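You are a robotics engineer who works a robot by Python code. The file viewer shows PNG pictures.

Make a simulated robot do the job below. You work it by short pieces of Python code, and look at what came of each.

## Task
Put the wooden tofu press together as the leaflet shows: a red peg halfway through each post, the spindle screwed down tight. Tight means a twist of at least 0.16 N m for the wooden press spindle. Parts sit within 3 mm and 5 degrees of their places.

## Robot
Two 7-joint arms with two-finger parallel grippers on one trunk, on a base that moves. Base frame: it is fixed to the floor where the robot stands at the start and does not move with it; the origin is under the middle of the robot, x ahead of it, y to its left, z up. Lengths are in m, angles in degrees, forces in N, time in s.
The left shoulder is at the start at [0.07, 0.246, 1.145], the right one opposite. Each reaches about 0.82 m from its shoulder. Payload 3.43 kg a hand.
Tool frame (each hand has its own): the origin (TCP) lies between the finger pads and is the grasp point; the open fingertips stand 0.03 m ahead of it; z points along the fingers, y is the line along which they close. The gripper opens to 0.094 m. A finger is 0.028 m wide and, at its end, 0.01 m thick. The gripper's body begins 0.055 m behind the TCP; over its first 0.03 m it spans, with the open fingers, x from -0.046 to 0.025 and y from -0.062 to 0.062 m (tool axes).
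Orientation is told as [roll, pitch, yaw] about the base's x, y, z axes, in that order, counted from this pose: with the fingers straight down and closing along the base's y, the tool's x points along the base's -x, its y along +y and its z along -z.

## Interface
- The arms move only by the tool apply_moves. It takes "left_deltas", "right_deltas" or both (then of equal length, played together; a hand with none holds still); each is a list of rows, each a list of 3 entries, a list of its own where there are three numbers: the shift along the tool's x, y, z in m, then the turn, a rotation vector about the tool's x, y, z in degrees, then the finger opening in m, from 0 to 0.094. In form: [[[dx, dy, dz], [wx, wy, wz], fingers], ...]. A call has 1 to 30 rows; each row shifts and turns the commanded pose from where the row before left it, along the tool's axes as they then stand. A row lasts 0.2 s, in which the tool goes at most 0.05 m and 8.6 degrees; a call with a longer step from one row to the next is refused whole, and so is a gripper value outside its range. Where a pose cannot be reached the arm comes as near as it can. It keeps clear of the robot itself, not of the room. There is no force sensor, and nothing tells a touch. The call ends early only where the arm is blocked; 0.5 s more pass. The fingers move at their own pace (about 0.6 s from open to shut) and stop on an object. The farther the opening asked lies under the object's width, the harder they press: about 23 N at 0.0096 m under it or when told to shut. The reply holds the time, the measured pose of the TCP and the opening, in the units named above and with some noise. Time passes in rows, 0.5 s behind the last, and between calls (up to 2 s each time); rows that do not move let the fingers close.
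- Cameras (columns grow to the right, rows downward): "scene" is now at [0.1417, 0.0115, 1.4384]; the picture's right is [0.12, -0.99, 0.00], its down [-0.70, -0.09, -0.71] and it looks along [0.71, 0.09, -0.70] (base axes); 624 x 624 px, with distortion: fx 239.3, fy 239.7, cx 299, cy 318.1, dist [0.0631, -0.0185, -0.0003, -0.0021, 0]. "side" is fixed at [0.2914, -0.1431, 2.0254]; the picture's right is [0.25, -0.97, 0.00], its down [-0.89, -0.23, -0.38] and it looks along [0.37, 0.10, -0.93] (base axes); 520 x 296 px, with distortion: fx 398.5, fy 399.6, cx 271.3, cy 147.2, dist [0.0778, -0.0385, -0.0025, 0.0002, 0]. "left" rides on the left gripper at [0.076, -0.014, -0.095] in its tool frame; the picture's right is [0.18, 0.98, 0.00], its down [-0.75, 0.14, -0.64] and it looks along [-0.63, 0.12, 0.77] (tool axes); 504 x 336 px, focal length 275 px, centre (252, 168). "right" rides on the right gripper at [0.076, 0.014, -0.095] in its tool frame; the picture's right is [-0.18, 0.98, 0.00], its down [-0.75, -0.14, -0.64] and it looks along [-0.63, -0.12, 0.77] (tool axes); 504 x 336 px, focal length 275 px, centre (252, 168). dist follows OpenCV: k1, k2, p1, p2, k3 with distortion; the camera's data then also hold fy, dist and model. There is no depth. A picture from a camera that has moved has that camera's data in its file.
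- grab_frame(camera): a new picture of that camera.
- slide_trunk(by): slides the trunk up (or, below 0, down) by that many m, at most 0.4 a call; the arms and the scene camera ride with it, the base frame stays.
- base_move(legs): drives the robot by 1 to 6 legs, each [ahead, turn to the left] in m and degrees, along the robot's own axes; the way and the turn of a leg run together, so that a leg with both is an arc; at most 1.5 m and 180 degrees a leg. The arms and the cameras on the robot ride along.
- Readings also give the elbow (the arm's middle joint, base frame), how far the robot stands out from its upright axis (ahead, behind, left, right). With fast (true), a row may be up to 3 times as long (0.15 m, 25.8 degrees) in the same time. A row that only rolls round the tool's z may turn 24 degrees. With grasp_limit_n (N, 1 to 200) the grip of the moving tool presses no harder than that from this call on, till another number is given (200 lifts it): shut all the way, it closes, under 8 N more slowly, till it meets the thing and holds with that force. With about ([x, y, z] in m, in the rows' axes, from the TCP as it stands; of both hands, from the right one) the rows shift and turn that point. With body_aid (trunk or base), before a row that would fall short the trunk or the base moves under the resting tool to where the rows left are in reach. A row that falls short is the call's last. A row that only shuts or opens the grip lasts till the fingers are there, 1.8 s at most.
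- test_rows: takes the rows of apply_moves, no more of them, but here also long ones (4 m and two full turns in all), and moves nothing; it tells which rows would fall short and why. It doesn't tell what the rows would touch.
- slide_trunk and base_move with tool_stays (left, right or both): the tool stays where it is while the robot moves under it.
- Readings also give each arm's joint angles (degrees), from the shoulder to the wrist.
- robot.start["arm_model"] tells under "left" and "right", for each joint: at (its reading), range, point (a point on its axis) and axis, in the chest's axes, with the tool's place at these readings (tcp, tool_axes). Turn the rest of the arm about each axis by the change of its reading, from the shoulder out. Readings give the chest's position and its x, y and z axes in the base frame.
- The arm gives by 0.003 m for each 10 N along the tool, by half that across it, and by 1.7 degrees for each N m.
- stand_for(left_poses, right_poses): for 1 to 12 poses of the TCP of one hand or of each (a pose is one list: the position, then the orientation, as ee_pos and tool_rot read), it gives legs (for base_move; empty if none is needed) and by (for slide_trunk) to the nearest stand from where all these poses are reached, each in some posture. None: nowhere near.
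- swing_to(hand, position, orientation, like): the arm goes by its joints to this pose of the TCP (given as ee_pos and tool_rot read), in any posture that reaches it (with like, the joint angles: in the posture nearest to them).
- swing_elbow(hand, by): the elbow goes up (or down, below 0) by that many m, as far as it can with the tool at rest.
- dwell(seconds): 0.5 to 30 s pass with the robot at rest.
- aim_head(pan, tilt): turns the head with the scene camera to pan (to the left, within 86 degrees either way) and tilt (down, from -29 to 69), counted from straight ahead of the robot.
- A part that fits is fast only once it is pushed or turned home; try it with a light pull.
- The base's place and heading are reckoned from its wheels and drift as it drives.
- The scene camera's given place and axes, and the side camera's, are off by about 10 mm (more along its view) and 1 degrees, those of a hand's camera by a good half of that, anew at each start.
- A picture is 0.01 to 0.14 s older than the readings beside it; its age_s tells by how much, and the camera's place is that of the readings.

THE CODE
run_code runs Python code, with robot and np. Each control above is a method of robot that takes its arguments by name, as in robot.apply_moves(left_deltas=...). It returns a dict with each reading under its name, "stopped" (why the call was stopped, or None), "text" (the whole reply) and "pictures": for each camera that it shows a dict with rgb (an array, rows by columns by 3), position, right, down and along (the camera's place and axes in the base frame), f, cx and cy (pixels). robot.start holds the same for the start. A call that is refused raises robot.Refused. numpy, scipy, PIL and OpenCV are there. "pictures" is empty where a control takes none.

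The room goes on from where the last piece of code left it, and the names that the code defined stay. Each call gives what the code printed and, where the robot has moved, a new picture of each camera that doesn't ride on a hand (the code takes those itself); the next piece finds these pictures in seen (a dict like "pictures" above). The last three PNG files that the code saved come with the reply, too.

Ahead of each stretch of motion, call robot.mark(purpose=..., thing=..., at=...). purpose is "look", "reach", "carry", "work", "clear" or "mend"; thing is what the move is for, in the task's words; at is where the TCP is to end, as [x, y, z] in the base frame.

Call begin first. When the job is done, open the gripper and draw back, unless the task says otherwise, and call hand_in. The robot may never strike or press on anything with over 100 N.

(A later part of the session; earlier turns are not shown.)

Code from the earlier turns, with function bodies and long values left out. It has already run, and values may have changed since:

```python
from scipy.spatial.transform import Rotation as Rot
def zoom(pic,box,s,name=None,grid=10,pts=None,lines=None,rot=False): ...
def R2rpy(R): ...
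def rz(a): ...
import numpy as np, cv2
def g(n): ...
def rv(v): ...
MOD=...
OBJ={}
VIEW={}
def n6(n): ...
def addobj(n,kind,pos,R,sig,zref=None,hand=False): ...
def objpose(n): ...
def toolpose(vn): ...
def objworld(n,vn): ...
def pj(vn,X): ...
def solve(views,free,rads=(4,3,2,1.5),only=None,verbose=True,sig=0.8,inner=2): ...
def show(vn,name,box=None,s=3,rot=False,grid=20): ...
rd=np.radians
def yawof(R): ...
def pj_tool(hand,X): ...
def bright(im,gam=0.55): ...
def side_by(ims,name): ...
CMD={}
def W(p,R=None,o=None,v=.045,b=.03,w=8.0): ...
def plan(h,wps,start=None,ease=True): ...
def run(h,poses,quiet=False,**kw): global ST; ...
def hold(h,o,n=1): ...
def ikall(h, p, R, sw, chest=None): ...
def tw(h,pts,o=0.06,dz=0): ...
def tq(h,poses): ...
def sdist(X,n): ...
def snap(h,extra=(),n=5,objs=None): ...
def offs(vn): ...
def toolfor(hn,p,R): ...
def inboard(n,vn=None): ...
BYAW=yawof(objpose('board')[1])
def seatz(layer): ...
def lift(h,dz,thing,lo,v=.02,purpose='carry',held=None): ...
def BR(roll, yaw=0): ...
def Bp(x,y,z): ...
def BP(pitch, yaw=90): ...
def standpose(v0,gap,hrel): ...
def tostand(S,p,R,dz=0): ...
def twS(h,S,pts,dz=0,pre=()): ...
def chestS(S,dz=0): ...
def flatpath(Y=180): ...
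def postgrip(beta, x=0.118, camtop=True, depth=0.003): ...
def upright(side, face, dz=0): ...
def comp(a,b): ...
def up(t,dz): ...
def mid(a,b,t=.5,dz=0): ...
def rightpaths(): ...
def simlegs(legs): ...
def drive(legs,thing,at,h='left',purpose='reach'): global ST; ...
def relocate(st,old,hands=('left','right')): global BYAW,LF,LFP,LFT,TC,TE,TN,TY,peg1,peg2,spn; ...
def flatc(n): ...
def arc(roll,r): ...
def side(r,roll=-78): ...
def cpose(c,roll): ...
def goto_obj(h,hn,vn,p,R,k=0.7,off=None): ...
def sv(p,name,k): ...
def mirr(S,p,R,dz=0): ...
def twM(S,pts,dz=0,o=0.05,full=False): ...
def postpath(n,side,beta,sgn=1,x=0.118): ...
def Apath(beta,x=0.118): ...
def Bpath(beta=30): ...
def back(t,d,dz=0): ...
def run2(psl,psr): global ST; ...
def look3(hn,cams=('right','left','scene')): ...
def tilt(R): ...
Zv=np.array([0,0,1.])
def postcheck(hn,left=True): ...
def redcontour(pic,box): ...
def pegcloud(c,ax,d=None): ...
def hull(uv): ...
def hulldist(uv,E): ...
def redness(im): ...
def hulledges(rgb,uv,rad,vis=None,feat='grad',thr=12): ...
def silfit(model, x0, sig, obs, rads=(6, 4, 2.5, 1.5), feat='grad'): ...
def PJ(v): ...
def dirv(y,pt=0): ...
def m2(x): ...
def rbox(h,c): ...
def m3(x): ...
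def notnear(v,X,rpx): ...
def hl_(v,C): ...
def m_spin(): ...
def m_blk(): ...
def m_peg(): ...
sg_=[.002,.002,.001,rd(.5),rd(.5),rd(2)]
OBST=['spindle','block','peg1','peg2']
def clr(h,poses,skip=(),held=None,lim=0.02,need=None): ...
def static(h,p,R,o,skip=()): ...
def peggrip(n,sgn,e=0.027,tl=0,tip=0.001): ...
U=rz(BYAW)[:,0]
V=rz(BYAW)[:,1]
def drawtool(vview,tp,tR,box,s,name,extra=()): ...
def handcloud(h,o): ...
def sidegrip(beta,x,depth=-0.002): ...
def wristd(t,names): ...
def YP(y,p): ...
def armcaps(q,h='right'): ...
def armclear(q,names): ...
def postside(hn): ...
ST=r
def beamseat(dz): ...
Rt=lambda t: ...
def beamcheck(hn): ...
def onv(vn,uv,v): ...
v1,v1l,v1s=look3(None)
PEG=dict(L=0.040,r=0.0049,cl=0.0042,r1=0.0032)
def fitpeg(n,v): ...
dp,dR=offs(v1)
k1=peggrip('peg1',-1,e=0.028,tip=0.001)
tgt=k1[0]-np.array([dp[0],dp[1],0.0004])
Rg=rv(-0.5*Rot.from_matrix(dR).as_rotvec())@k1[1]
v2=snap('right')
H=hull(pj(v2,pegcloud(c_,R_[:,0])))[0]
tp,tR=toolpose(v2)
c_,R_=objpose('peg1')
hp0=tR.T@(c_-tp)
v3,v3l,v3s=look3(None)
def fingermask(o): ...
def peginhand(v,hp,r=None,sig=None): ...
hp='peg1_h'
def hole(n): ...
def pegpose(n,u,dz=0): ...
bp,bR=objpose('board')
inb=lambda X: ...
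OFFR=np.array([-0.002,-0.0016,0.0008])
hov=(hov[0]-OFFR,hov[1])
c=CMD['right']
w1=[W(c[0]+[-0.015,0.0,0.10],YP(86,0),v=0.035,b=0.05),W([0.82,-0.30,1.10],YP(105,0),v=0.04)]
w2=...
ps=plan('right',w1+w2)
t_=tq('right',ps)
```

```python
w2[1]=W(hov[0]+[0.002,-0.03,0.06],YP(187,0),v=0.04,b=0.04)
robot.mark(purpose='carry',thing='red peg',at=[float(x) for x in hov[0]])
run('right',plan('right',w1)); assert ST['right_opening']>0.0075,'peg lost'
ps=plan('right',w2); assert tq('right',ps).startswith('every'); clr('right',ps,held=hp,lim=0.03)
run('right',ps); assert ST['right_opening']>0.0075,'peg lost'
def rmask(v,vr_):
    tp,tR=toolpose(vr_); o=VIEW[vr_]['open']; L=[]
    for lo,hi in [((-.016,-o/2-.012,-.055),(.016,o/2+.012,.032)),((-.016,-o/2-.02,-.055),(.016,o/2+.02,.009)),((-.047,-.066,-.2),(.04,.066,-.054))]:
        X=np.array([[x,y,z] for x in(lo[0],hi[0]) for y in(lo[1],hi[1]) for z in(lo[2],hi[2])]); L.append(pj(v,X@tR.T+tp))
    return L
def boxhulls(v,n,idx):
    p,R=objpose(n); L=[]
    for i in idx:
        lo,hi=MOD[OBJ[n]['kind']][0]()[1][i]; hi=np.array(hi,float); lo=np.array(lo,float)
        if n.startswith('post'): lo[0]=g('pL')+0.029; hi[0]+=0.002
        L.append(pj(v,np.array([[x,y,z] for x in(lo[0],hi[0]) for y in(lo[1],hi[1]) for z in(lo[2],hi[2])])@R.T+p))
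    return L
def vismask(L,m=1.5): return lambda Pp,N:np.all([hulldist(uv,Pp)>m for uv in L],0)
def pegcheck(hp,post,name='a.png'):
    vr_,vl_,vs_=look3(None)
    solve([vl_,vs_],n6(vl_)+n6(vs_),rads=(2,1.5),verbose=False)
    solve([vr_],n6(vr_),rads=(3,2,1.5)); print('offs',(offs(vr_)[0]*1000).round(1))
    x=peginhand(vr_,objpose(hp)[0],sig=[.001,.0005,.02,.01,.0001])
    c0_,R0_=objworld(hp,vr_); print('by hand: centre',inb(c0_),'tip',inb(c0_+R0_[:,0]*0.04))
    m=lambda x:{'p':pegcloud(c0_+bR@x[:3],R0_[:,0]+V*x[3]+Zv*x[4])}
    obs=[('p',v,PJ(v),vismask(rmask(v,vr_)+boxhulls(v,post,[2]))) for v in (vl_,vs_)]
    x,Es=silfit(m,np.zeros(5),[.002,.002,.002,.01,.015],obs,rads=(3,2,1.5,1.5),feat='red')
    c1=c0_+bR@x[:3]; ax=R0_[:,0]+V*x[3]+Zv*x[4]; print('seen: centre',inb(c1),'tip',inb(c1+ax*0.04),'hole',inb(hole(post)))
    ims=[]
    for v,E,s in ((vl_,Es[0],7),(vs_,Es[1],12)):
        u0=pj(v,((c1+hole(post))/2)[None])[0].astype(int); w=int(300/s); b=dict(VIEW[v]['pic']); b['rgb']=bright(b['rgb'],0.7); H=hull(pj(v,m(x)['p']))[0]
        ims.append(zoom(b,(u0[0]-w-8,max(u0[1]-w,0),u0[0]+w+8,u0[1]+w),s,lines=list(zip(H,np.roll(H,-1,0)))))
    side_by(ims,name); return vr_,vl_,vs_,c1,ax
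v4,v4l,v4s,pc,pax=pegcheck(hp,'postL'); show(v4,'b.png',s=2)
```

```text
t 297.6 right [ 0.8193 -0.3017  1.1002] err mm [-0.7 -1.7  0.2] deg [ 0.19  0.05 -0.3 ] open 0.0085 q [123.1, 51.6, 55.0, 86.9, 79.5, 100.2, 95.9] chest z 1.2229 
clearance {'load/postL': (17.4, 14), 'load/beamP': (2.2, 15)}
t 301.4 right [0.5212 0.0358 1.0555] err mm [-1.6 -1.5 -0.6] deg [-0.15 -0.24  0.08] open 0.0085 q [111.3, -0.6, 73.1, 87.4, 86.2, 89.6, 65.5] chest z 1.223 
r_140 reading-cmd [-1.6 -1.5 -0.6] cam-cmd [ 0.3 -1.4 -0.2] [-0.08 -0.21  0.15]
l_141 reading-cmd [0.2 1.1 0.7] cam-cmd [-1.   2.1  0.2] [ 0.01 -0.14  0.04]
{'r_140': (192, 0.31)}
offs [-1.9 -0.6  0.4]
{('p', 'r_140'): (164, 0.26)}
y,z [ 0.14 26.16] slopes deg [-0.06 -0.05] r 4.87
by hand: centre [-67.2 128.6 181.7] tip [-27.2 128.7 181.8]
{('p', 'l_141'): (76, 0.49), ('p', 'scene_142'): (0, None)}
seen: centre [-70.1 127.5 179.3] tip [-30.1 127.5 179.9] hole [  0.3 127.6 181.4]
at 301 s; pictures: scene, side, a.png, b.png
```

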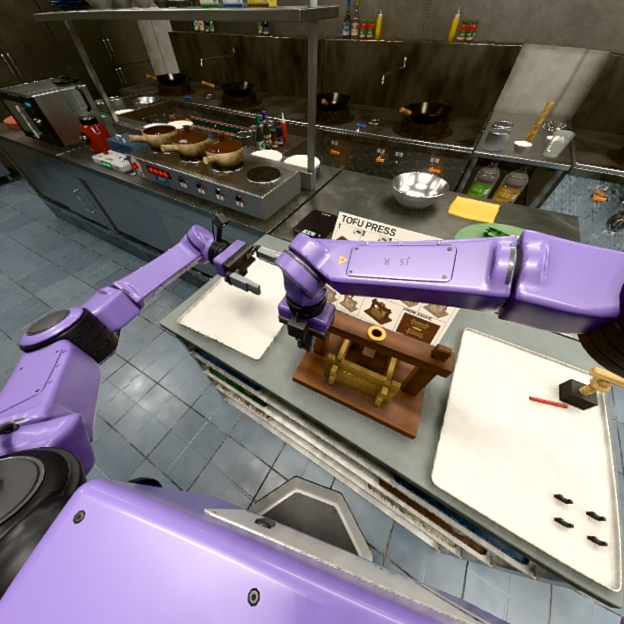

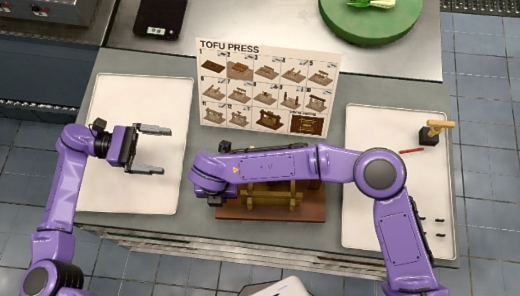

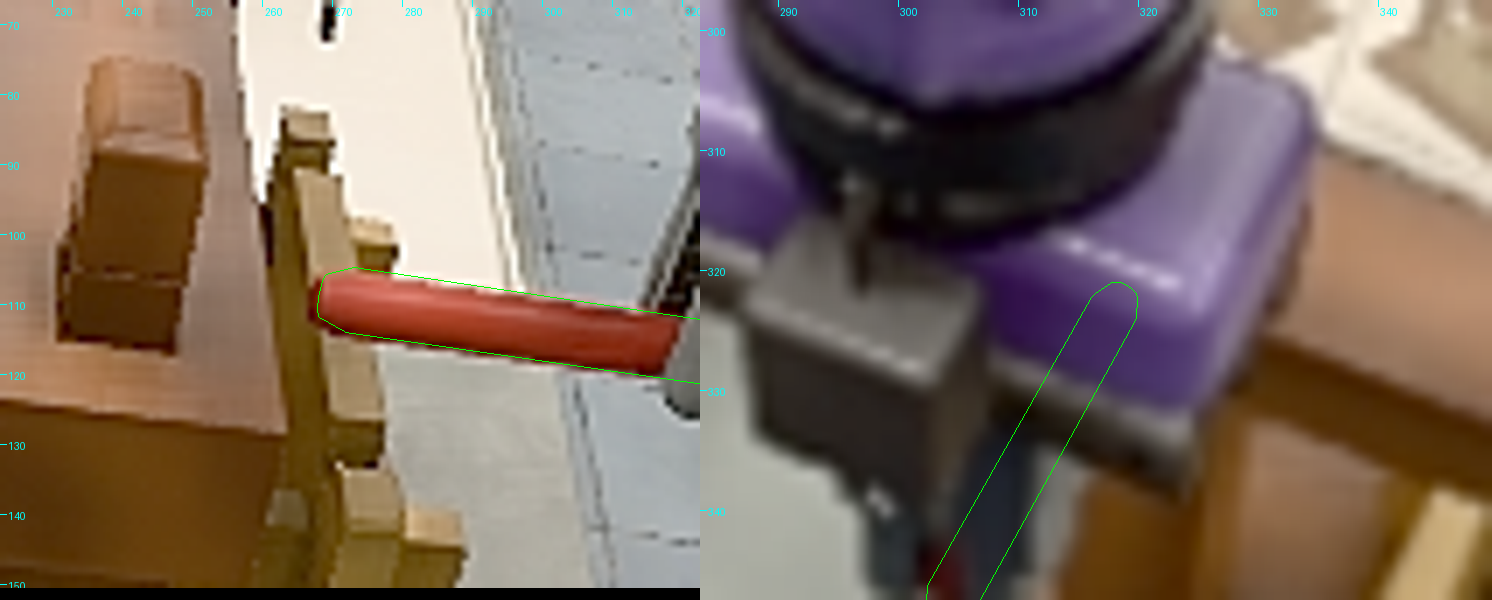

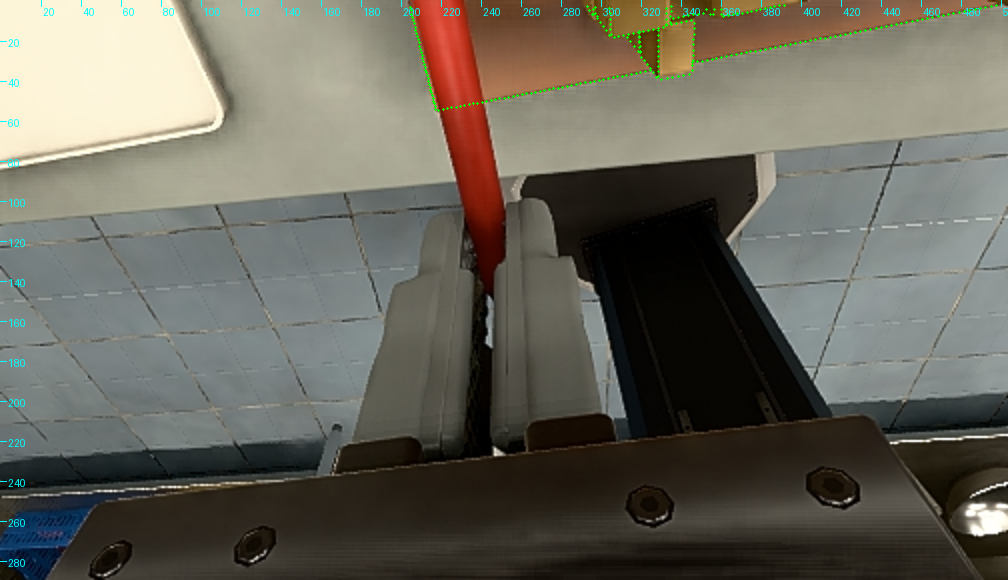

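```python
c=CMD['right']; p1_=c[0]-0.0011*V+0.0005*Zv
ps=plan('right',[W(p1_+0.004*U,v=0.005,b=0.001),W(p1_+0.027*U,v=0.005)])
t_=tq('right',ps); print(len(ps),t_); assert t_.startswith('every')
robot.mark(purpose='work',thing='red peg',at=[float(x) for x in p1_+0.069*U])
run('right',ps)
def framecheck(vl_,vs_):
    solve([vl_,vs_],n6('beamP')+n6('postL')+n6('postR'),rads=(3,2,1.5),only=['beamP','postL','postR'],verbose=False)
    print('beam',*inboard('beamP'),'holes',inb(hole('postL')),inb(hole('postR')))
v5,v5l,v5s,pc,pax=pegcheck(hp,'postL'); framecheck(v5l,v5s); show(v5,'b.png',s=2)
```

```text
7 every row is in reach
t 303.2 right [0.5488 0.0417 1.0561] err mm [-0.5 -0.8 -0.5] deg [-0.15 -0.24  0.08] open 0.0085 q [110.7, -0.5, 72.1, 83.0, 86.5, 90.5, 60.6] chest z 1.2229 
r_143 reading-cmd [-0.5 -0.8 -0.5] cam-cmd [-0.6 -2.   0. ] [-0.07 -0.25  0.12]
l_144 reading-cmd [-0.1  1.1  0.9] cam-cmd [-1.3  2.   0.5] [ 0.01 -0.16  0.04]
{'r_143': (444, 0.36)}
offs [-1.5 -1.4  0.2]
{('p', 'r_143'): (164, 0.16)}
y,z [ 0.15 26.15] slopes deg [-0.   -0.08] r 4.88
by hand: centre [-40.1 126.5 181.8] tip [ -0.1 126.5 182. ]
{('p', 'l_144'): (54, 0.66), ('p', 'scene_145'): (0, None)}
seen: centre [-40.1 116.4 175.9] tip [ -0.1 116.3 176.9] hole [  0.3 127.6 181.4]
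beam [  0.2  -0.3 146.7] [  0.07  -0.3  -90.04] holes [  0.3 127.  181.5] [  -0.  -127.7  181.6]
at 303 s; pictures: scene, side, a.png, b.png
```

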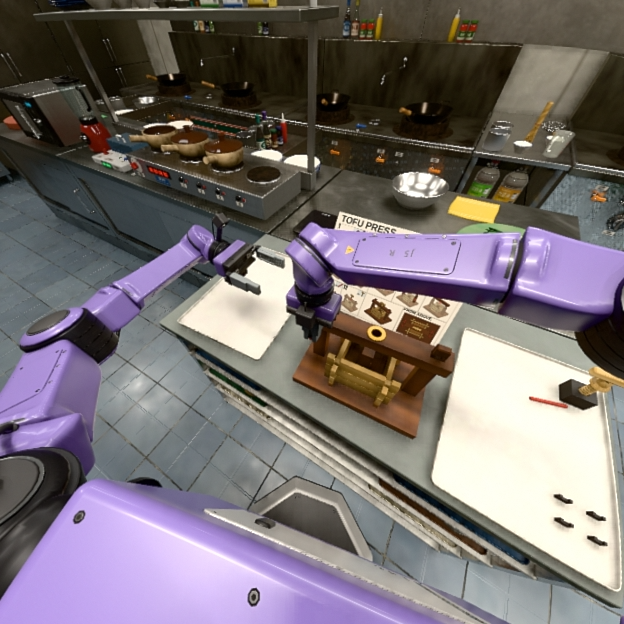

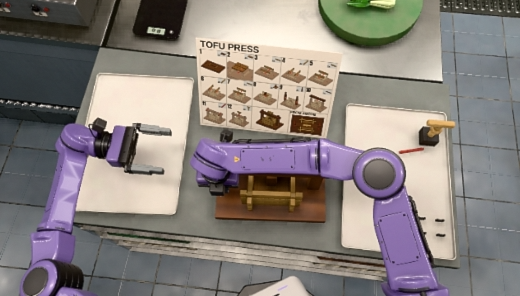

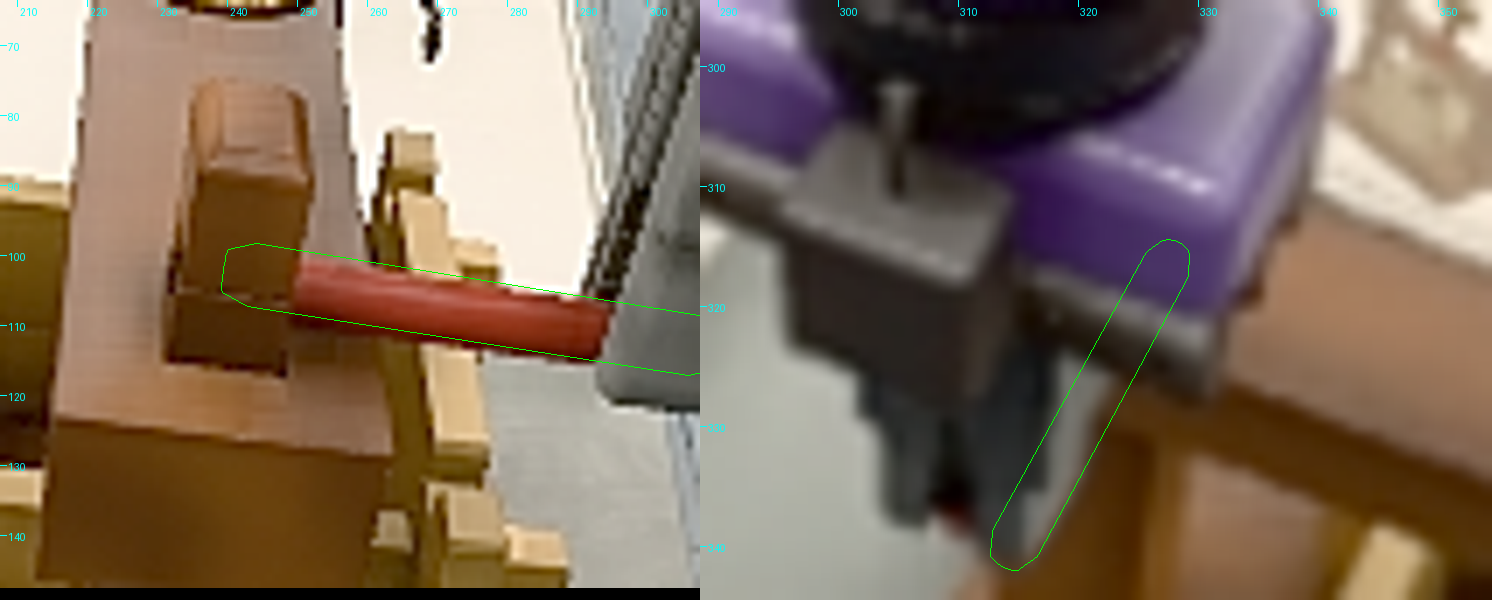

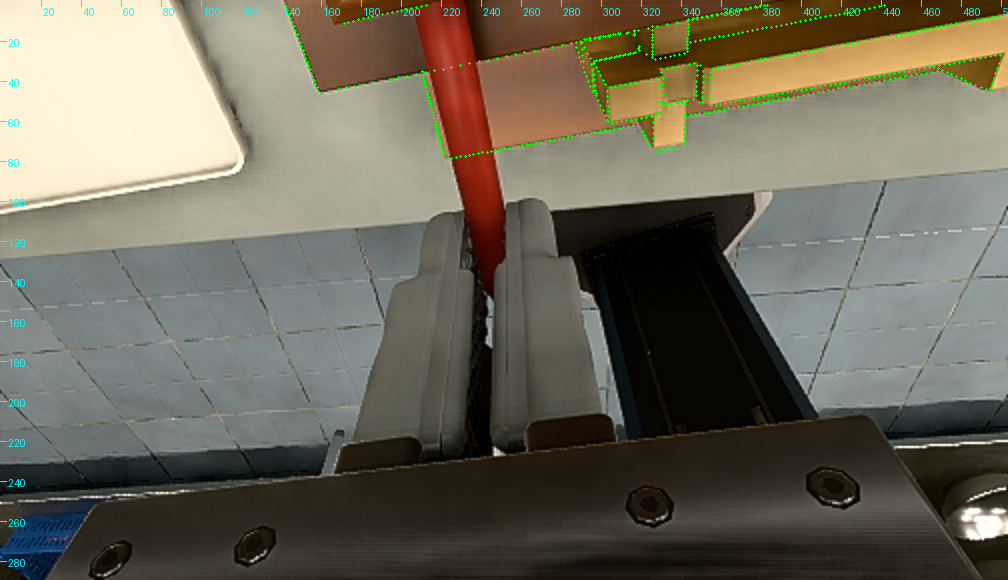

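```python
c=CMD['right']; tgt=c[0]+0.0413*U+0.0004*V-0.0002*Zv
ps=plan('right',[W(tgt,v=0.008)]); assert tq('right',ps).startswith('every')
run('right',ps)
def pegends(post,vl_,vr_=None,name='a.png',hands=True,guess=0):
    c0_=hole(post)+U*guess; m=lambda x:{'p':pegcloud(c0_+bR@x[:3],U+V*x[3]+Zv*x[4])}
    obs=[('p',v,PJ(v),vismask((rmask(v,vr_) if vr_ else [])+boxhulls(v,post,[2]))) for v in vl_]
    x,Es=silfit(m,np.zeros(5),[.004,.0007,.0007,.02,.01],obs,rads=(4,3,2,1.5,1.5),feat='red')
    print('peg centre',inb(c0_+bR@x[:3]),'hole',inb(hole(post)),'slopes',np.degrees(x[3:]).round(1)); ims=[]
    for v in vl_:
        u0=pj(v,hole(post)[None])[0].astype(int); ee=pj(v,np.array([c0_+U*.05,c0_-U*.05])); w=int(np.abs(ee-u0).max())+4; s=max(int(280/w),1); b=dict(VIEW[v]['pic']); b['rgb']=bright(b['rgb'],0.7); H=hull(pj(v,m(x)['p']))[0]
        ims.append(zoom(b,(u0[0]-w,max(u0[1]-w,0),u0[0]+w,u0[1]+w),s,lines=list(zip(H,np.roll(H,-1,0)))))
    side_by(ims,name); return c0_+bR@x[:3]
v6,v6l,v6s=look3(None); solve([v6l,v6s],n6(v6l)+n6(v6s),rads=(2,1.5),verbose=False); solve([v6],n6(v6),rads=(3,2,1.5)); print((offs(v6)[0]*1000).round(1),'by hand',inb(objworld(hp,v6)[0]))
framecheck(v6l,v6s); pc=pegends('postL',[v6l],v6); show(v6,'b.png',s=2)
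```

```text
t 305.2 right [0.5897 0.0505 1.0566] err mm [ 0.3 -1.9  0.2] deg [-0.15 -0.24 -0.02] open 0.0085 q [109.3, -1.9, 70.5, 74.2, 87.0, 92.2, 52.6] chest z 1.2229 
r_146 reading-cmd [ 0.3 -1.9  0.2] cam-cmd [ 1.4 -1.6  1.3] [-0.11 -0.19  0.  ]
l_147 reading-cmd [0.2 1.1 0.7] cam-cmd [-1.1  2.   0.3] [ 0.01 -0.15  0.04]
{'r_146': (138, 0.6)}
[ 0.9 -1.5  0.7] by hand [  3.5 126.3 182.1]
beam [  0.1  -0.3 146.6] [  0.04  -0.3  -90.04] holes [  0.2 127.2 181.4] [  -0.1 -127.6  181.7]
{('p', 'l_147'): (43, 0.3)}
peg centre [  0.2 127.1 181.6] hole [  0.2 127.2 181.4] slopes [-0.3  0.1]
at 305 s; pictures: scene, side, a.png, b.png
```

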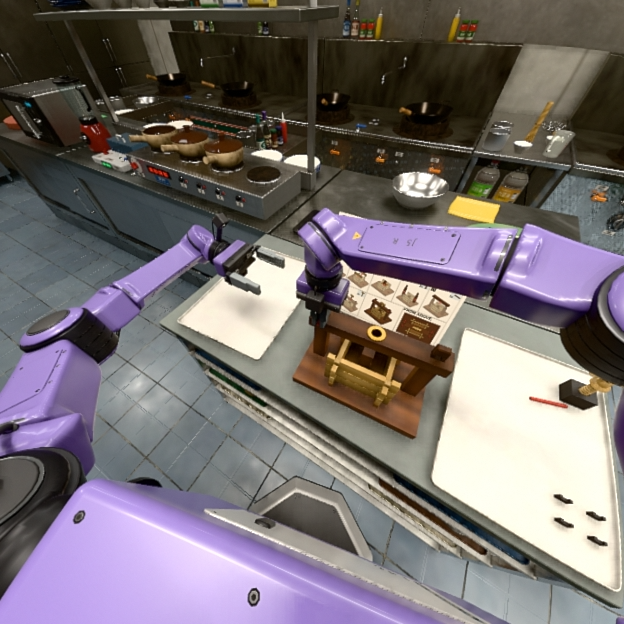

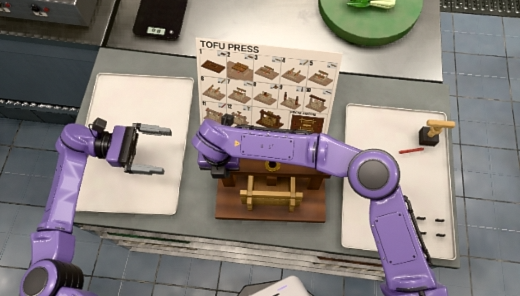

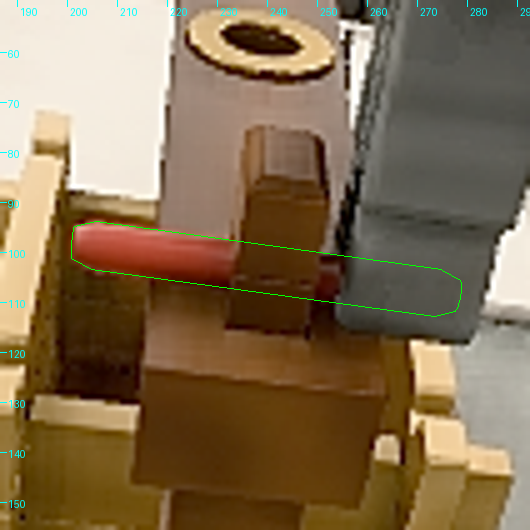

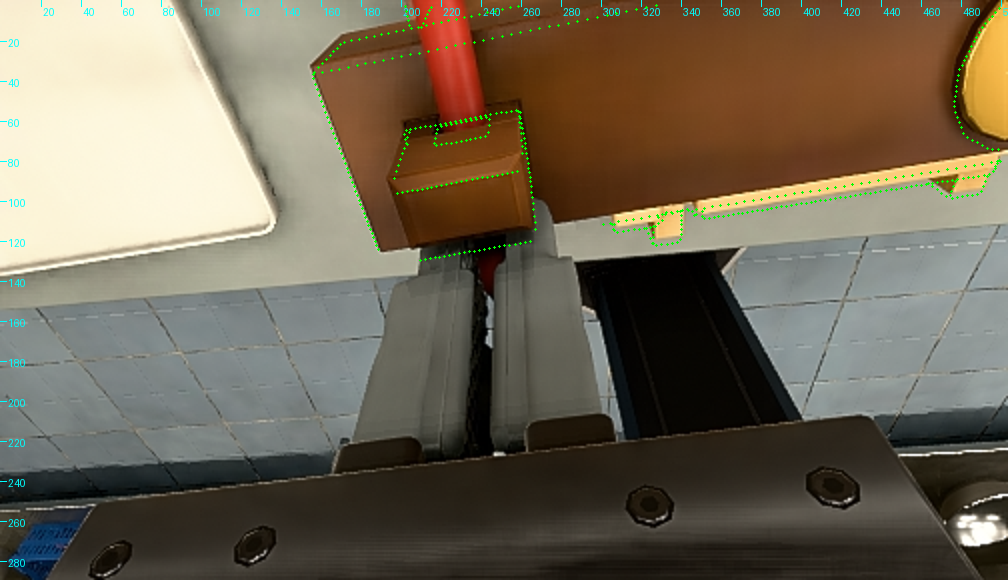

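```python
addobj('pegL','peg',pc,rz(BYAW),sg_); OBST.append('pegL')
for e,tl in ((0.028,0),(0.030,0),(0.028,-5),(0.028,5)):
    k2=peggrip('peg2',-1,e=e,tl=tl,tip=0.001); X=handcloud('right',0.024)@k2[1].T+k2[0]; d=sdist(X,'spindle'); i=d.argmin()
    print(e,tl,static('right',*k2,0.024,('peg2',)),'nearest tool pt',(handcloud('right',0.024)[i]*1000).round(0),wristd(k2,['spindle']))
k2=peggrip('peg2',-1,e=0.028,tip=0.001); OFFT=np.array([-0.0017,-0.0018,0.0004]); pre=(k2[0]-OFFT+[0,0,0.055],k2[1]); c=CMD['right']
wps=[W(c[0]+0.045*Zv-0.010*U,c[1],o=0.03,v=0.025,b=0.015),W([0.63,-0.04,1.13],YP(180,0),v=0.04,b=0.04),W([0.78,-0.31,1.11],YP(140,0),v=0.045,b=0.06),W(pre[0]+[-0.012,0.012,0.09],YP(117,0),v=0.045,b=0.04),W(*pre,v=0.03)]
ps1=plan('right',wps); t_=tq('right',ps1); print(len(ps1),t_); d=clr('right',ps1,lim=0.04)
print(tw('right',[(w['p'],w['R']) for w in wps]+[k2]))
for sw in (45,60,75,90):
    for q,mg,e in ikall('right',*k2,sw):
        if q[5]>0: print(sw,q.round(0),round(mg),armclear(q,['spindle'])[0])
```

```text
0.028 0 {'spindle': 11.7} nearest tool pt [115.  -5. -90.] {'spindle': 115}
0.03 0 {'spindle': 12.3} nearest tool pt [115.  -5. -90.] {'spindle': 116}
0.028 -5 {'spindle': 16.9} nearest tool pt [115.  -5. -90.] {'spindle': 125}
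0.028 5 {'spindle': 9.7} nearest tool pt [115.  -5. -90.] {'spindle': 109}
20 every row is in reach
clearance {'hand/postL': (5.4, 0), 'hand/beamP': (7.9, 0), 'hand/pegL': (9.1, 0), 'hand/postR': (36.1, 8), 'hand/spindle': (31.5, 19)}
every row is in reach
45 [102.  50.  33.  66. 105.  61.  73.] 59 {'spindle': 69}
60 [92. 57. 54. 66. 88. 69. 75.] 64 {'spindle': 70}
75 [76. 60. 79. 66. 71. 78. 73.] 64 {'spindle': 69}
90 [ 59.  60. 106.  66.  54.  88.  69.] 41 {'spindle': 69}
at 305 s; pictures: scene, side
```

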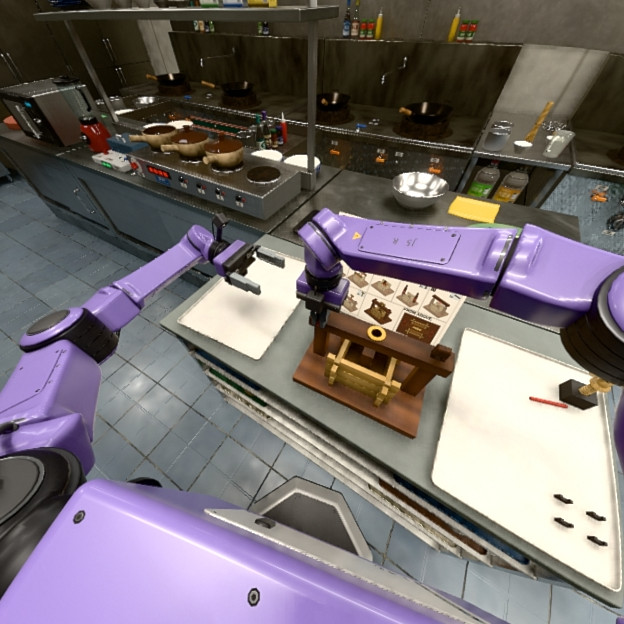

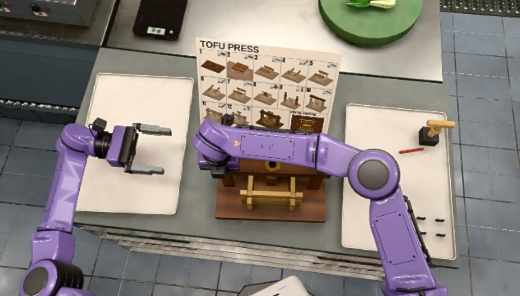

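```python
robot.mark(purpose='clear',thing='red peg',at=[float(x) for x in wps[0]['p']]); run('right',hold('right',0.03,1),quiet=True)
robot.mark(purpose='reach',thing='red peg',at=[float(x) for x in pre[0]]); assert tq('right',ps1).startswith('every'); run('right',ps1)
v1,v1l,v1s=look3(None); solve([v1l,v1s],n6(v1l)+n6(v1s),rads=(2,1.5),verbose=False); framecheck(v1l,v1s)
pc=pegends('postL',[v1l,v1s],None,'b.png')
fitpeg('peg2',v1); dp,dR=offs(v1); print(dp*1000)
c_,R_=objpose('peg2'); H=hull(pj(v1,pegcloud(c_,R_[:,0])))[0]
zoom(VIEW[v1]['pic'],(0,0,504,290),2,'a.png',grid=20,lines=list(zip(H,np.roll(H,-1,0))))
```

```text
t 310.4 right [ 0.8681 -0.447   0.9097] err mm [-1.6 -3.3  0.3] deg [ 0.22 -0.01  0.13] open 0.0296 q [101.3, 59.9, 50.9, 72.3, 84.5, 75.7, 74.0] chest z 1.223 
r_149 reading-cmd [-1.6 -3.3  0.3] cam-cmd [-0.5 -2.6  0.9] [0.23 0.04 0.01]
l_150 reading-cmd [0.2 0.8 0.9] cam-cmd [-1.   1.8  0.5] [ 0.03 -0.15  0.04]
beam [  0.1   0.1 146.7] [  0.12  -0.25 -90.04] holes [  0.1 127.4 181.2] [   0.  -127.6  181.5]
{('p', 'l_150'): (105, 0.88), ('p', 'scene_151'): (23, 0.34)}
peg centre [  0.2 126.9 181.6] hole [  0.1 127.4 181.2] slopes [-0.2 -0. ]
{('p', 'r_149'): (182, 0.19)}
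moved [1.9 0. ] -0.42
[-1.041  -2.9336  0.588 ]
at 310 s; pictures: scene, side, b.png, a.png
```

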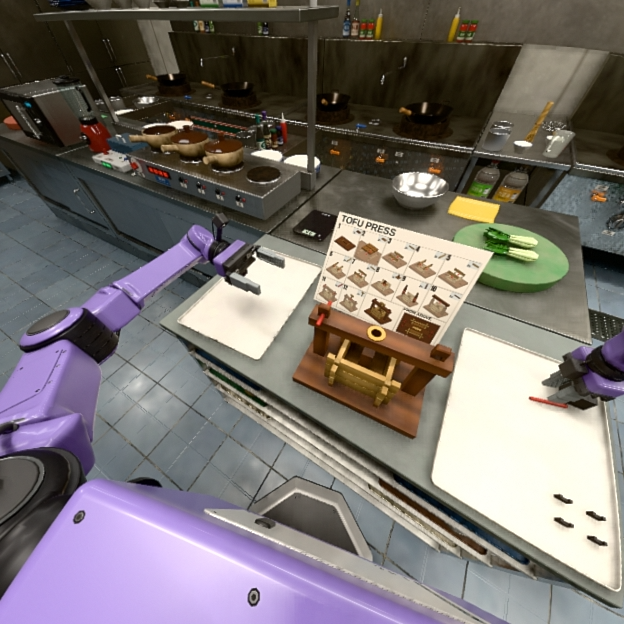

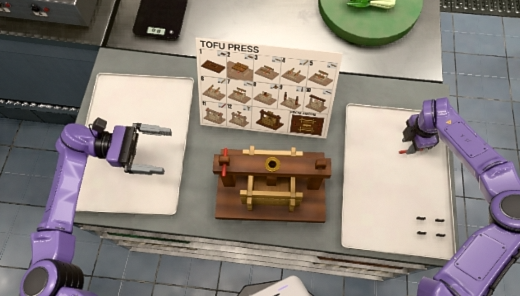

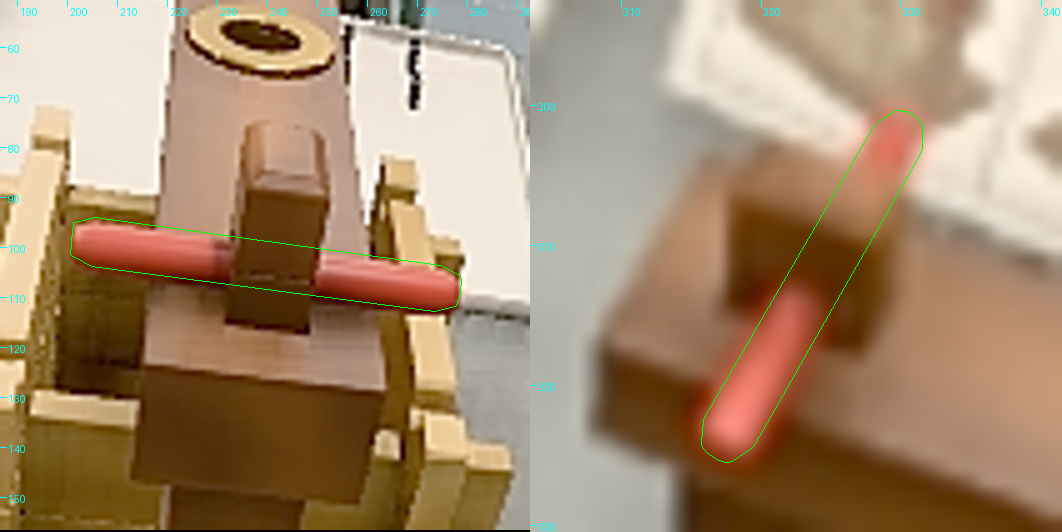

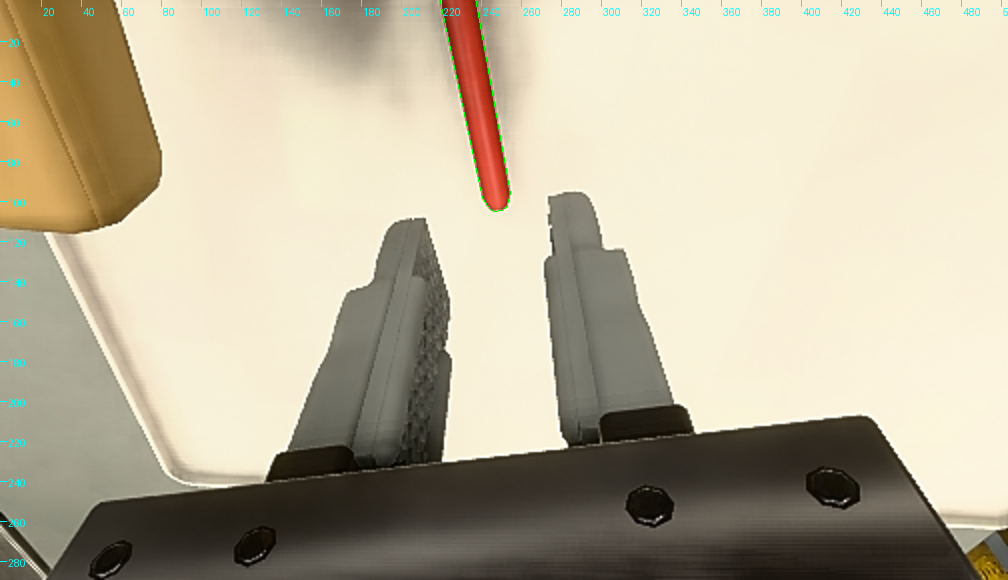

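```python
p,R=objpose('spindle'); tp,tR=toolpose(v1); Xh=rbox([.03825,.0084,.0084],0.0015)@R.T+p; Xe=Xh[(Xh-p)@R[:,0]>0]
uv=pj(v1,Xe); print('handle end px',uv.min(0).round(0),uv.max(0).round(0),'tool',((Xe-tp)@tR*1000).min(0).round(0),((Xe-tp)@tR*1000).max(0).round(0)); assert abs(uv[:,0].max()-80)<15 and abs(uv[:,1].max()-116)<15
k2=peggrip('peg2',-1,e=0.029,tip=0.001); off=np.array([dp[0]*.7-.0005,dp[1]*.7-.0005,0.0004]); tgt=k2[0]-off; Rg=rv(-0.5*Rot.from_matrix(dR).as_rotvec())@k2[1]
ps=plan('right',[W(tgt+[0,0,0.018],Rg,o=0.024,v=0.022,b=0.01),W(tgt,v=0.009)])
t_=tq('right',ps); print(len(ps),t_); assert t_.startswith('every'); d=clr('right',[(p+off,R,o) for p,R,o in ps],lim=0.03); assert d['hand/spindle'][0]>8
robot.mark(purpose='reach',thing='red peg',at=[float(x) for x in tgt])
run('right',ps)
v2=snap('right'); fitpeg('peg2',v2); c_,R_=objpose('peg2'); tp,tR=toolpose(v2); hp0=tR.T@(c_-tp); print('peg in tool',(hp0*1000).round(1)); assert abs(hp0[1])<0.003
run('right',hold('right',0.0,2)); print(ST['right_opening'])
c=CMD['right']; t2=c[0]+[-0.006,0.0,0.055]; ps=plan('right',[W(t2,v=0.018)]); assert tq('right',ps).startswith('every')
robot.mark(purpose='carry',thing='red peg',at=[float(x) for x in t2]); run('right',ps); assert ST['right_opening']>0.0075,'peg lost'
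v3=snap('right'); x=peginhand(v3,hp0,sig=[.001,.0007,.02,.01,.0001])
zoom(VIEW[v3]['pic'],(0,0,504,290),2,'a.png',grid=20)
```

```text
handle end px [-8. 84.] [ 90. 121.] tool [ 49. -51. -37.] [ 55. -35. -21.]
5 every row is in reach
clearance {'hand/spindle': (10.7, 4), 'hand/peg2': (7.1, 3), 'hand/tray': (1.0, 4)}
t 311.8 right [ 0.8699 -0.4433  0.8559] err mm [-1.  -1.3  1.5] deg [-0.07 -0.06 -0.15] open 0.0234 q [92.4, 55.7, 52.3, 66.4, 88.4, 68.5, 75.6] chest z 1.223 
r_152 reading-cmd [-1.  -1.3  1.5] cam-cmd [-0.4 -1.9  0.5] [-0.13 -0.08  0.01]
{('p', 'r_152'): (260, 0.28)}
moved [0.2 0.3] -0.0
peg in tool [29.3  0.5 26.9]
t 312.5 right [ 0.87   -0.4433  0.8558] err mm [-0.9 -1.3  1.4] deg [-0.16 -0.1  -0.15] open 0.0088 q [92.4, 55.7, 52.3, 66.3, 88.4, 68.5, 75.6] chest z 1.223 
0.0088
t 314.1 right [ 0.863  -0.4444  0.9099] err mm [-1.9 -2.4  0.5] deg [-0.07 -0.06 -0.15] open 0.0087 q [102.4, 60.5, 50.2, 74.4, 83.4, 75.6, 76.3] chest z 1.223 
r_153 reading-cmd [-1.9 -2.4  0.5] cam-cmd [-0.9 -1.9  1. ] [-0.12 -0.15 -0.08]
{('p', 'r_153'): (164, 0.16)}
y,z [ 0.05 26.83] slopes deg [ 0.22 -0.06] r 4.86
at 314 s; pictures: scene, side, a.png
```

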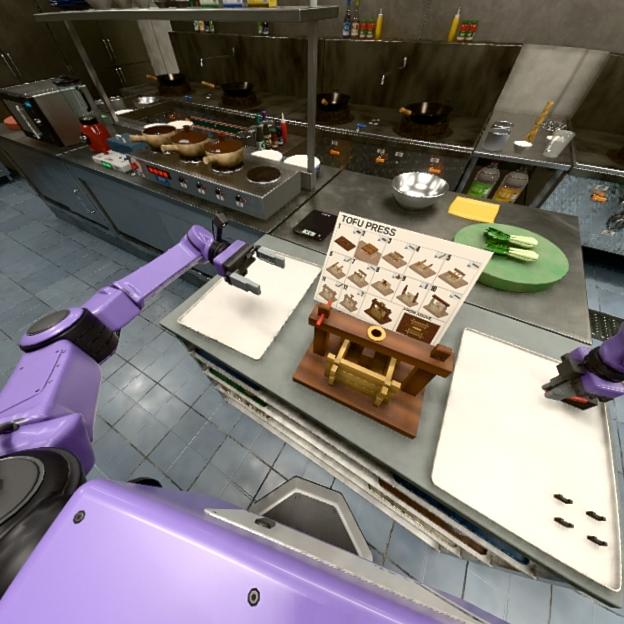

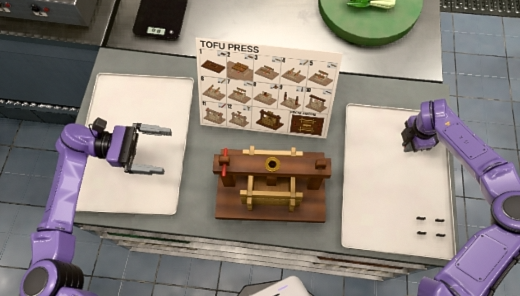

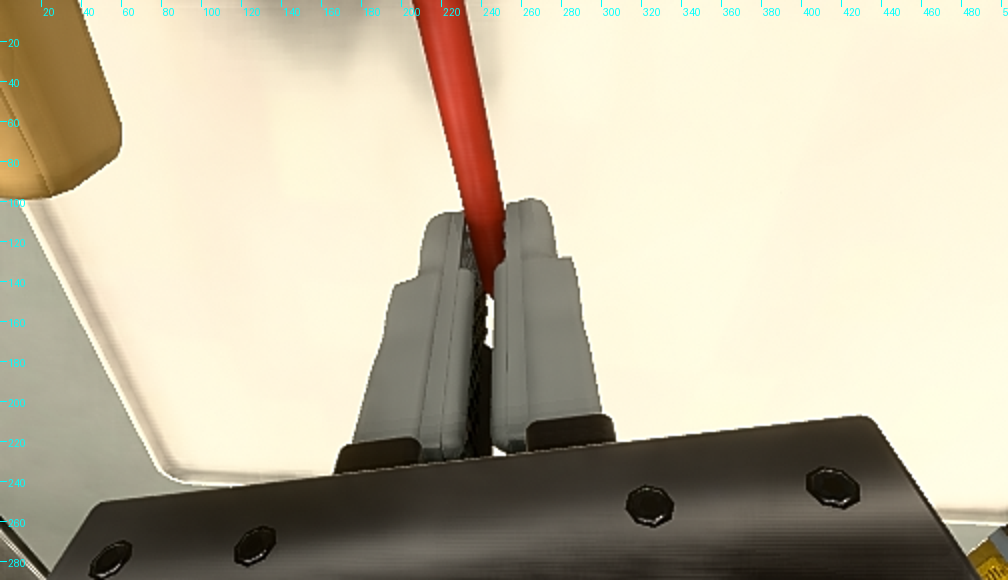

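```python
hp='peg2_h'; addobj(hp,'peg',np.array([0.0293,0.0001,0.0267]),np.diag([1.,-1,-1]),sg_,hand=True); OBST.remove('peg2')
OFFR=np.array([-0.0022,-0.0016,0.0005])
hov=toolfor(hp,*pegpose('postR',-0.068,0.0004)); hov=(hov[0]-OFFR,hov[1]); print(hov[0],R2rpy(hov[1])); c=CMD['right']
w1=[W(c[0]+[-0.035,0.012,0.07],YP(119,0),v=0.035,b=0.04),W([0.76,-0.40,1.04],YP(138,0),v=0.04)]
w2=[W([0.615,-0.295,1.075],YP(180,0),v=0.04,b=0.05),W(hov[0]+[-0.001,-0.008,0.008],hov[1],v=0.025,b=0.008),W(*hov,v=0.01)]
ps=plan('right',w1+w2); t_=tq('right',ps); print(len(ps),t_); assert t_.startswith('every'); d=clr('right',ps,held=hp,lim=0.04)
t_=tw('right',[(w['p'],w['R']) for w in w1+w2]+[(hov[0]+U*0.07,hov[1]),(hov[0]+U*0.06+0.07*Zv,hov[1])]); print(t_); assert t_.startswith('every')
assert d['hand/spindle'][0]>15 and d.get('load/postR',(99,))[0]>12 and d['load/beamP'][0]>1.5
robot.mark(purpose='carry',thing='red peg',at=[float(x) for x in hov[0]])
run('right',plan('right',w1)); assert ST['right_opening']>0.0075,'peg lost'
ps=plan('right',w2); assert tq('right',ps).startswith('every'); clr('right',ps,held=hp,lim=0.03,need=1.5)
run('right',ps); assert ST['right_opening']>0.0075,'peg lost'
v4,v4l,v4s,pc,pax=pegcheck(hp,'postR'); show(v4,'b.png',s=2)
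```

```text
[ 0.582  -0.2111  1.0569] [   0.        0.     -166.5809]
16 every row is in reach
clearance {'load/spindle': (21.2, 0), 'load/block': (25.9, 0), 'load/beamP': (1.6, 15), 'load/postR': (17.2, 15)}
every row is in reach
Traceback (most recent call last):
  File "code157", line 8, in <module>
    assert d['hand/spindle'][0]>15 and d.get('load/postR',(99,))[0]>12 and d['load/beamP'][0]>1.5
           ~^^^^^^^^^^^^^^^^
KeyError: 'hand/spindle'
at 314 s; pictures: scene, side
```

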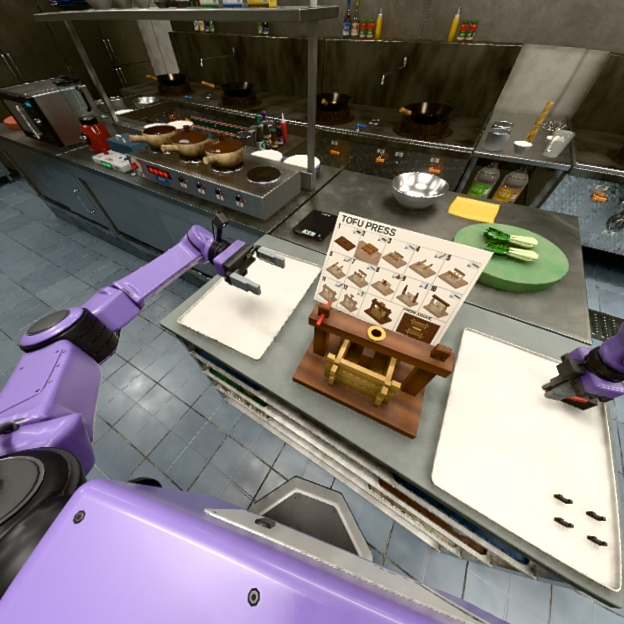

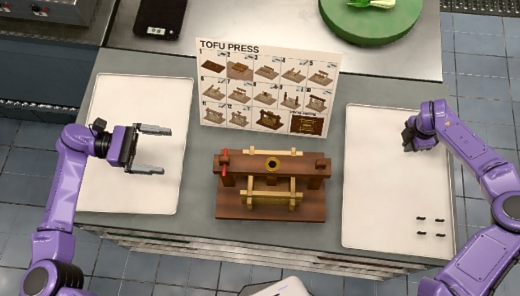

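```python
robot.mark(purpose='carry',thing='red peg',at=[float(x) for x in hov[0]])
run('right',plan('right',w1)); assert ST['right_opening']>0.0075,'peg lost'
ps=plan('right',w2); assert tq('right',ps).startswith('every'); clr('right',ps,held=hp,lim=0.03,need=1.5)
run('right',ps); assert ST['right_opening']>0.0075,'peg lost'
v4,v4l,v4s,pc,pax=pegcheck(hp,'postR'); show(v4,'b.png',s=2)
```

```text
t 316.0 right [ 0.7595 -0.4011  1.0406] err mm [-0.5 -1.1  0.6] deg [-0.01  0.14 -0.2 ] open 0.0087 q [130.8, 76.0, 45.7, 107.8, 66.7, 100.1, 62.7] chest z 1.223 
clearance {'load/beamP': (1.6, 10), 'load/postR': (17.2, 10)}
t 318.7 right [ 0.5808 -0.2134  1.058 ] err mm [-1.2 -2.3  1.1] deg [ 0.22 -0.05 -0.12] open 0.0087 q [125.1, 49.7, 59.5, 130.7, 79.6, 88.2, 57.3] chest z 1.223 
r_154 reading-cmd [-1.2 -2.3  1.1] cam-cmd [-0.5 -2.3  0.2] [ 0.18 -0.02 -0.1 ]
l_155 reading-cmd [0.3 0.8 0.8] cam-cmd [-1.   1.8  0.4] [ 0.03 -0.14  0.04]
{'r_154': (523, 0.22)}
offs [-2.2 -2.8  1.2]
{('p', 'r_154'): (165, 0.14)}
y,z [ 0.04 26.65] slopes deg [0.05 0.  ] r 4.87
by hand: centre [ -68.2 -128.8  182.7] tip [ -28.2 -128.8  182.8]
{('p', 'l_155'): (49, 0.38), ('p', 'scene_156'): (0, None)}
seen: centre [ -69.  -128.8  181.9] tip [ -29.  -128.9  182.4] hole [   0.  -127.6  181.5]
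at 319 s; pictures: scene, side, a.png, b.png
```

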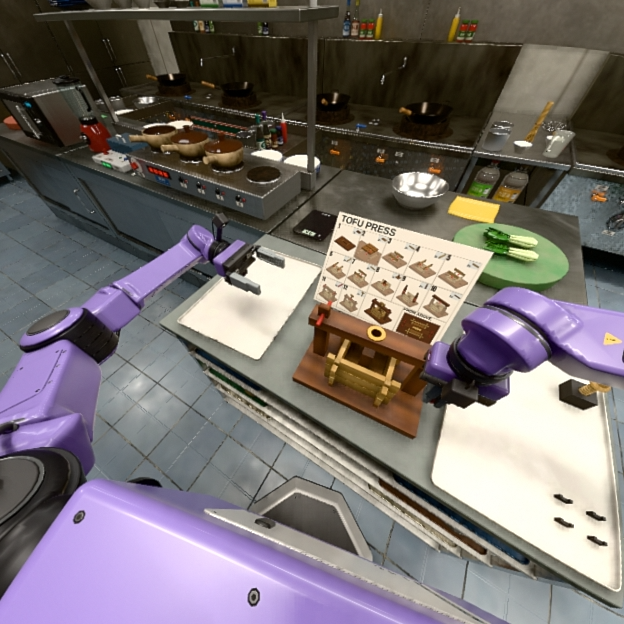

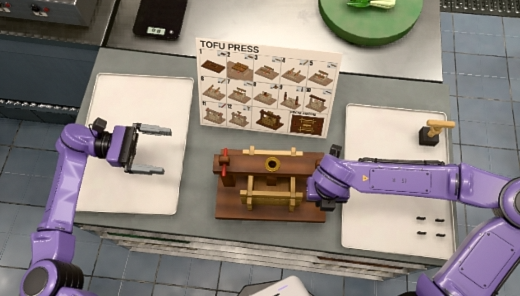

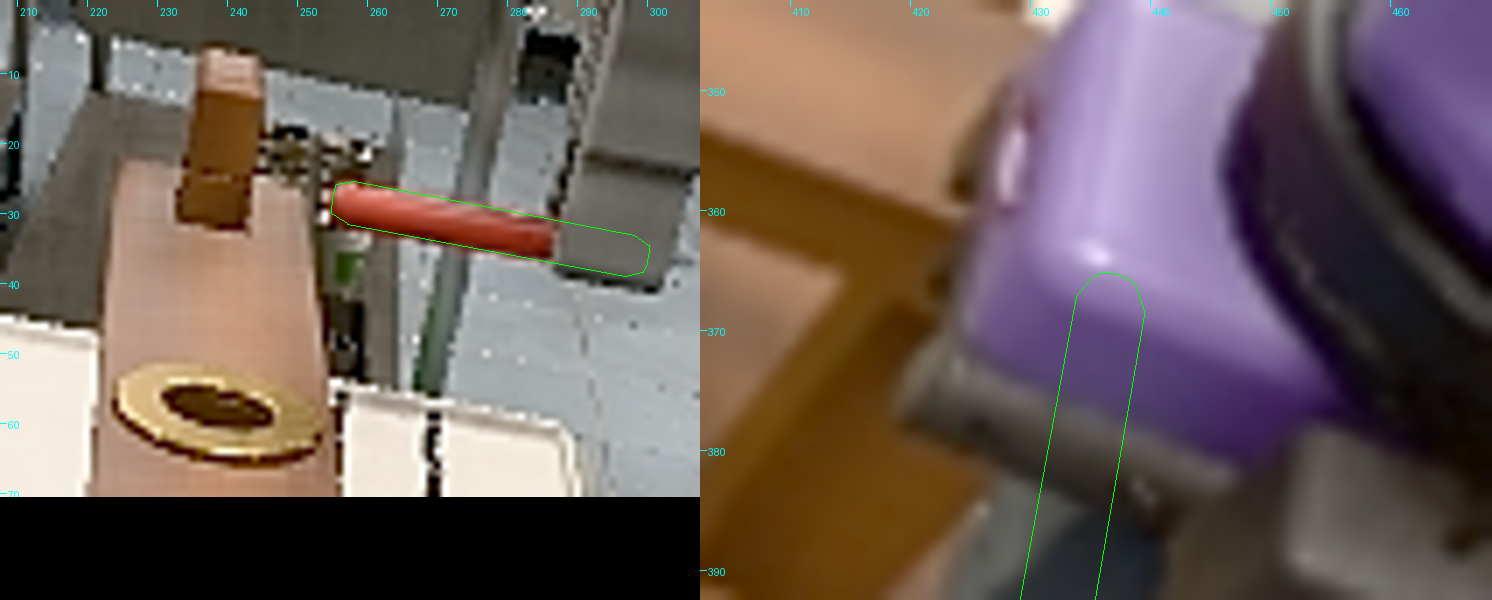

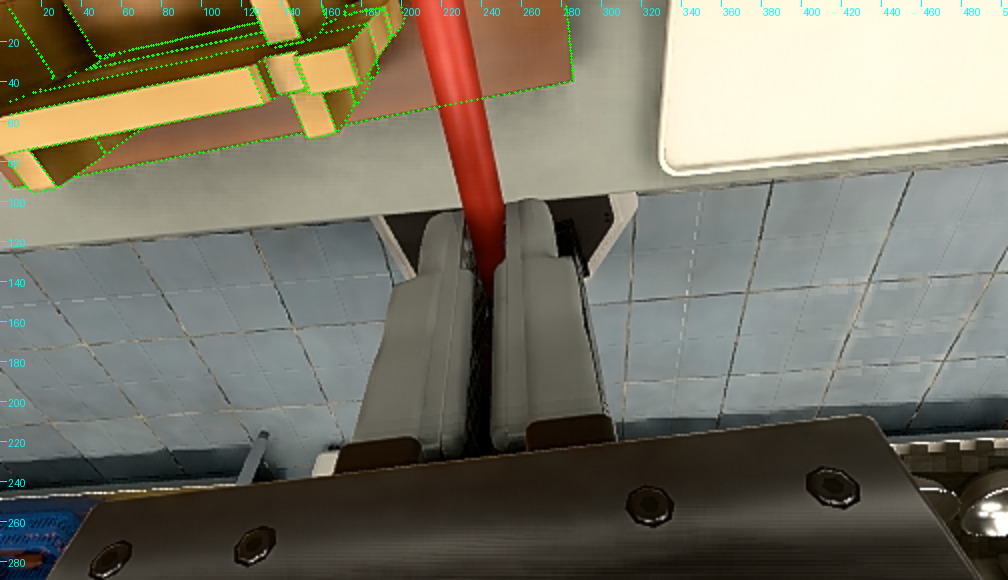

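```python
c=CMD['right']; p1_=c[0]+0.0008*V-0.0003*Zv
ps=plan('right',[W(p1_+0.004*U,v=0.005,b=0.001),W(p1_+0.027*U,v=0.005)])
t_=tq('right',ps); print(len(ps),t_); assert t_.startswith('every')
robot.mark(purpose='work',thing='red peg',at=[float(x) for x in p1_+0.069*U])
run('right',ps)
v5,v5l,v5s,pc,pax=pegcheck(hp,'postR'); framecheck(v5l,v5s); show(v5,'b.png',s=2)
```

```text
7 every row is in reach
t 320.6 right [ 0.606  -0.205   1.0558] err mm [-2.1 -1.  -0.8] deg [ 0.1   0.02 -0.12] open 0.0087 q [124.0, 48.0, 59.1, 125.3, 80.2, 88.1, 53.5] chest z 1.223 
r_157 reading-cmd [-2.1 -1.  -0.8] cam-cmd [-0.5 -1.7  0.3] [ 0.09  0.05 -0.16]
l_158 reading-cmd [0.2 0.9 0.8] cam-cmd [-1.   1.9  0.4] [ 0.02 -0.14  0.04]
{'r_157': (420, 0.25)}
offs [-2.1 -1.6  1.3]
{('p', 'r_157'): (164, 0.15)}
y,z [ 0.02 26.64] slopes deg [ 0.15 -0.06] r 4.9
by hand: centre [ -40.9 -126.8  182.4] tip [  -0.9 -126.9  182.4]
{('p', 'l_158'): (38, 0.59), ('p', 'scene_159'): (0, None)}
seen: centre [ -40.9 -127.1  181.7] tip [  -0.9 -127.2  182.1] hole [   0.  -127.6  181.5]
beam [  0.1   0.  146.7] [  0.08  -0.3  -90.02] holes [  0.1 127.4 181.3] [  -0.  -126.7  181.2]
at 321 s; pictures: scene, side, a.png, b.png
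```

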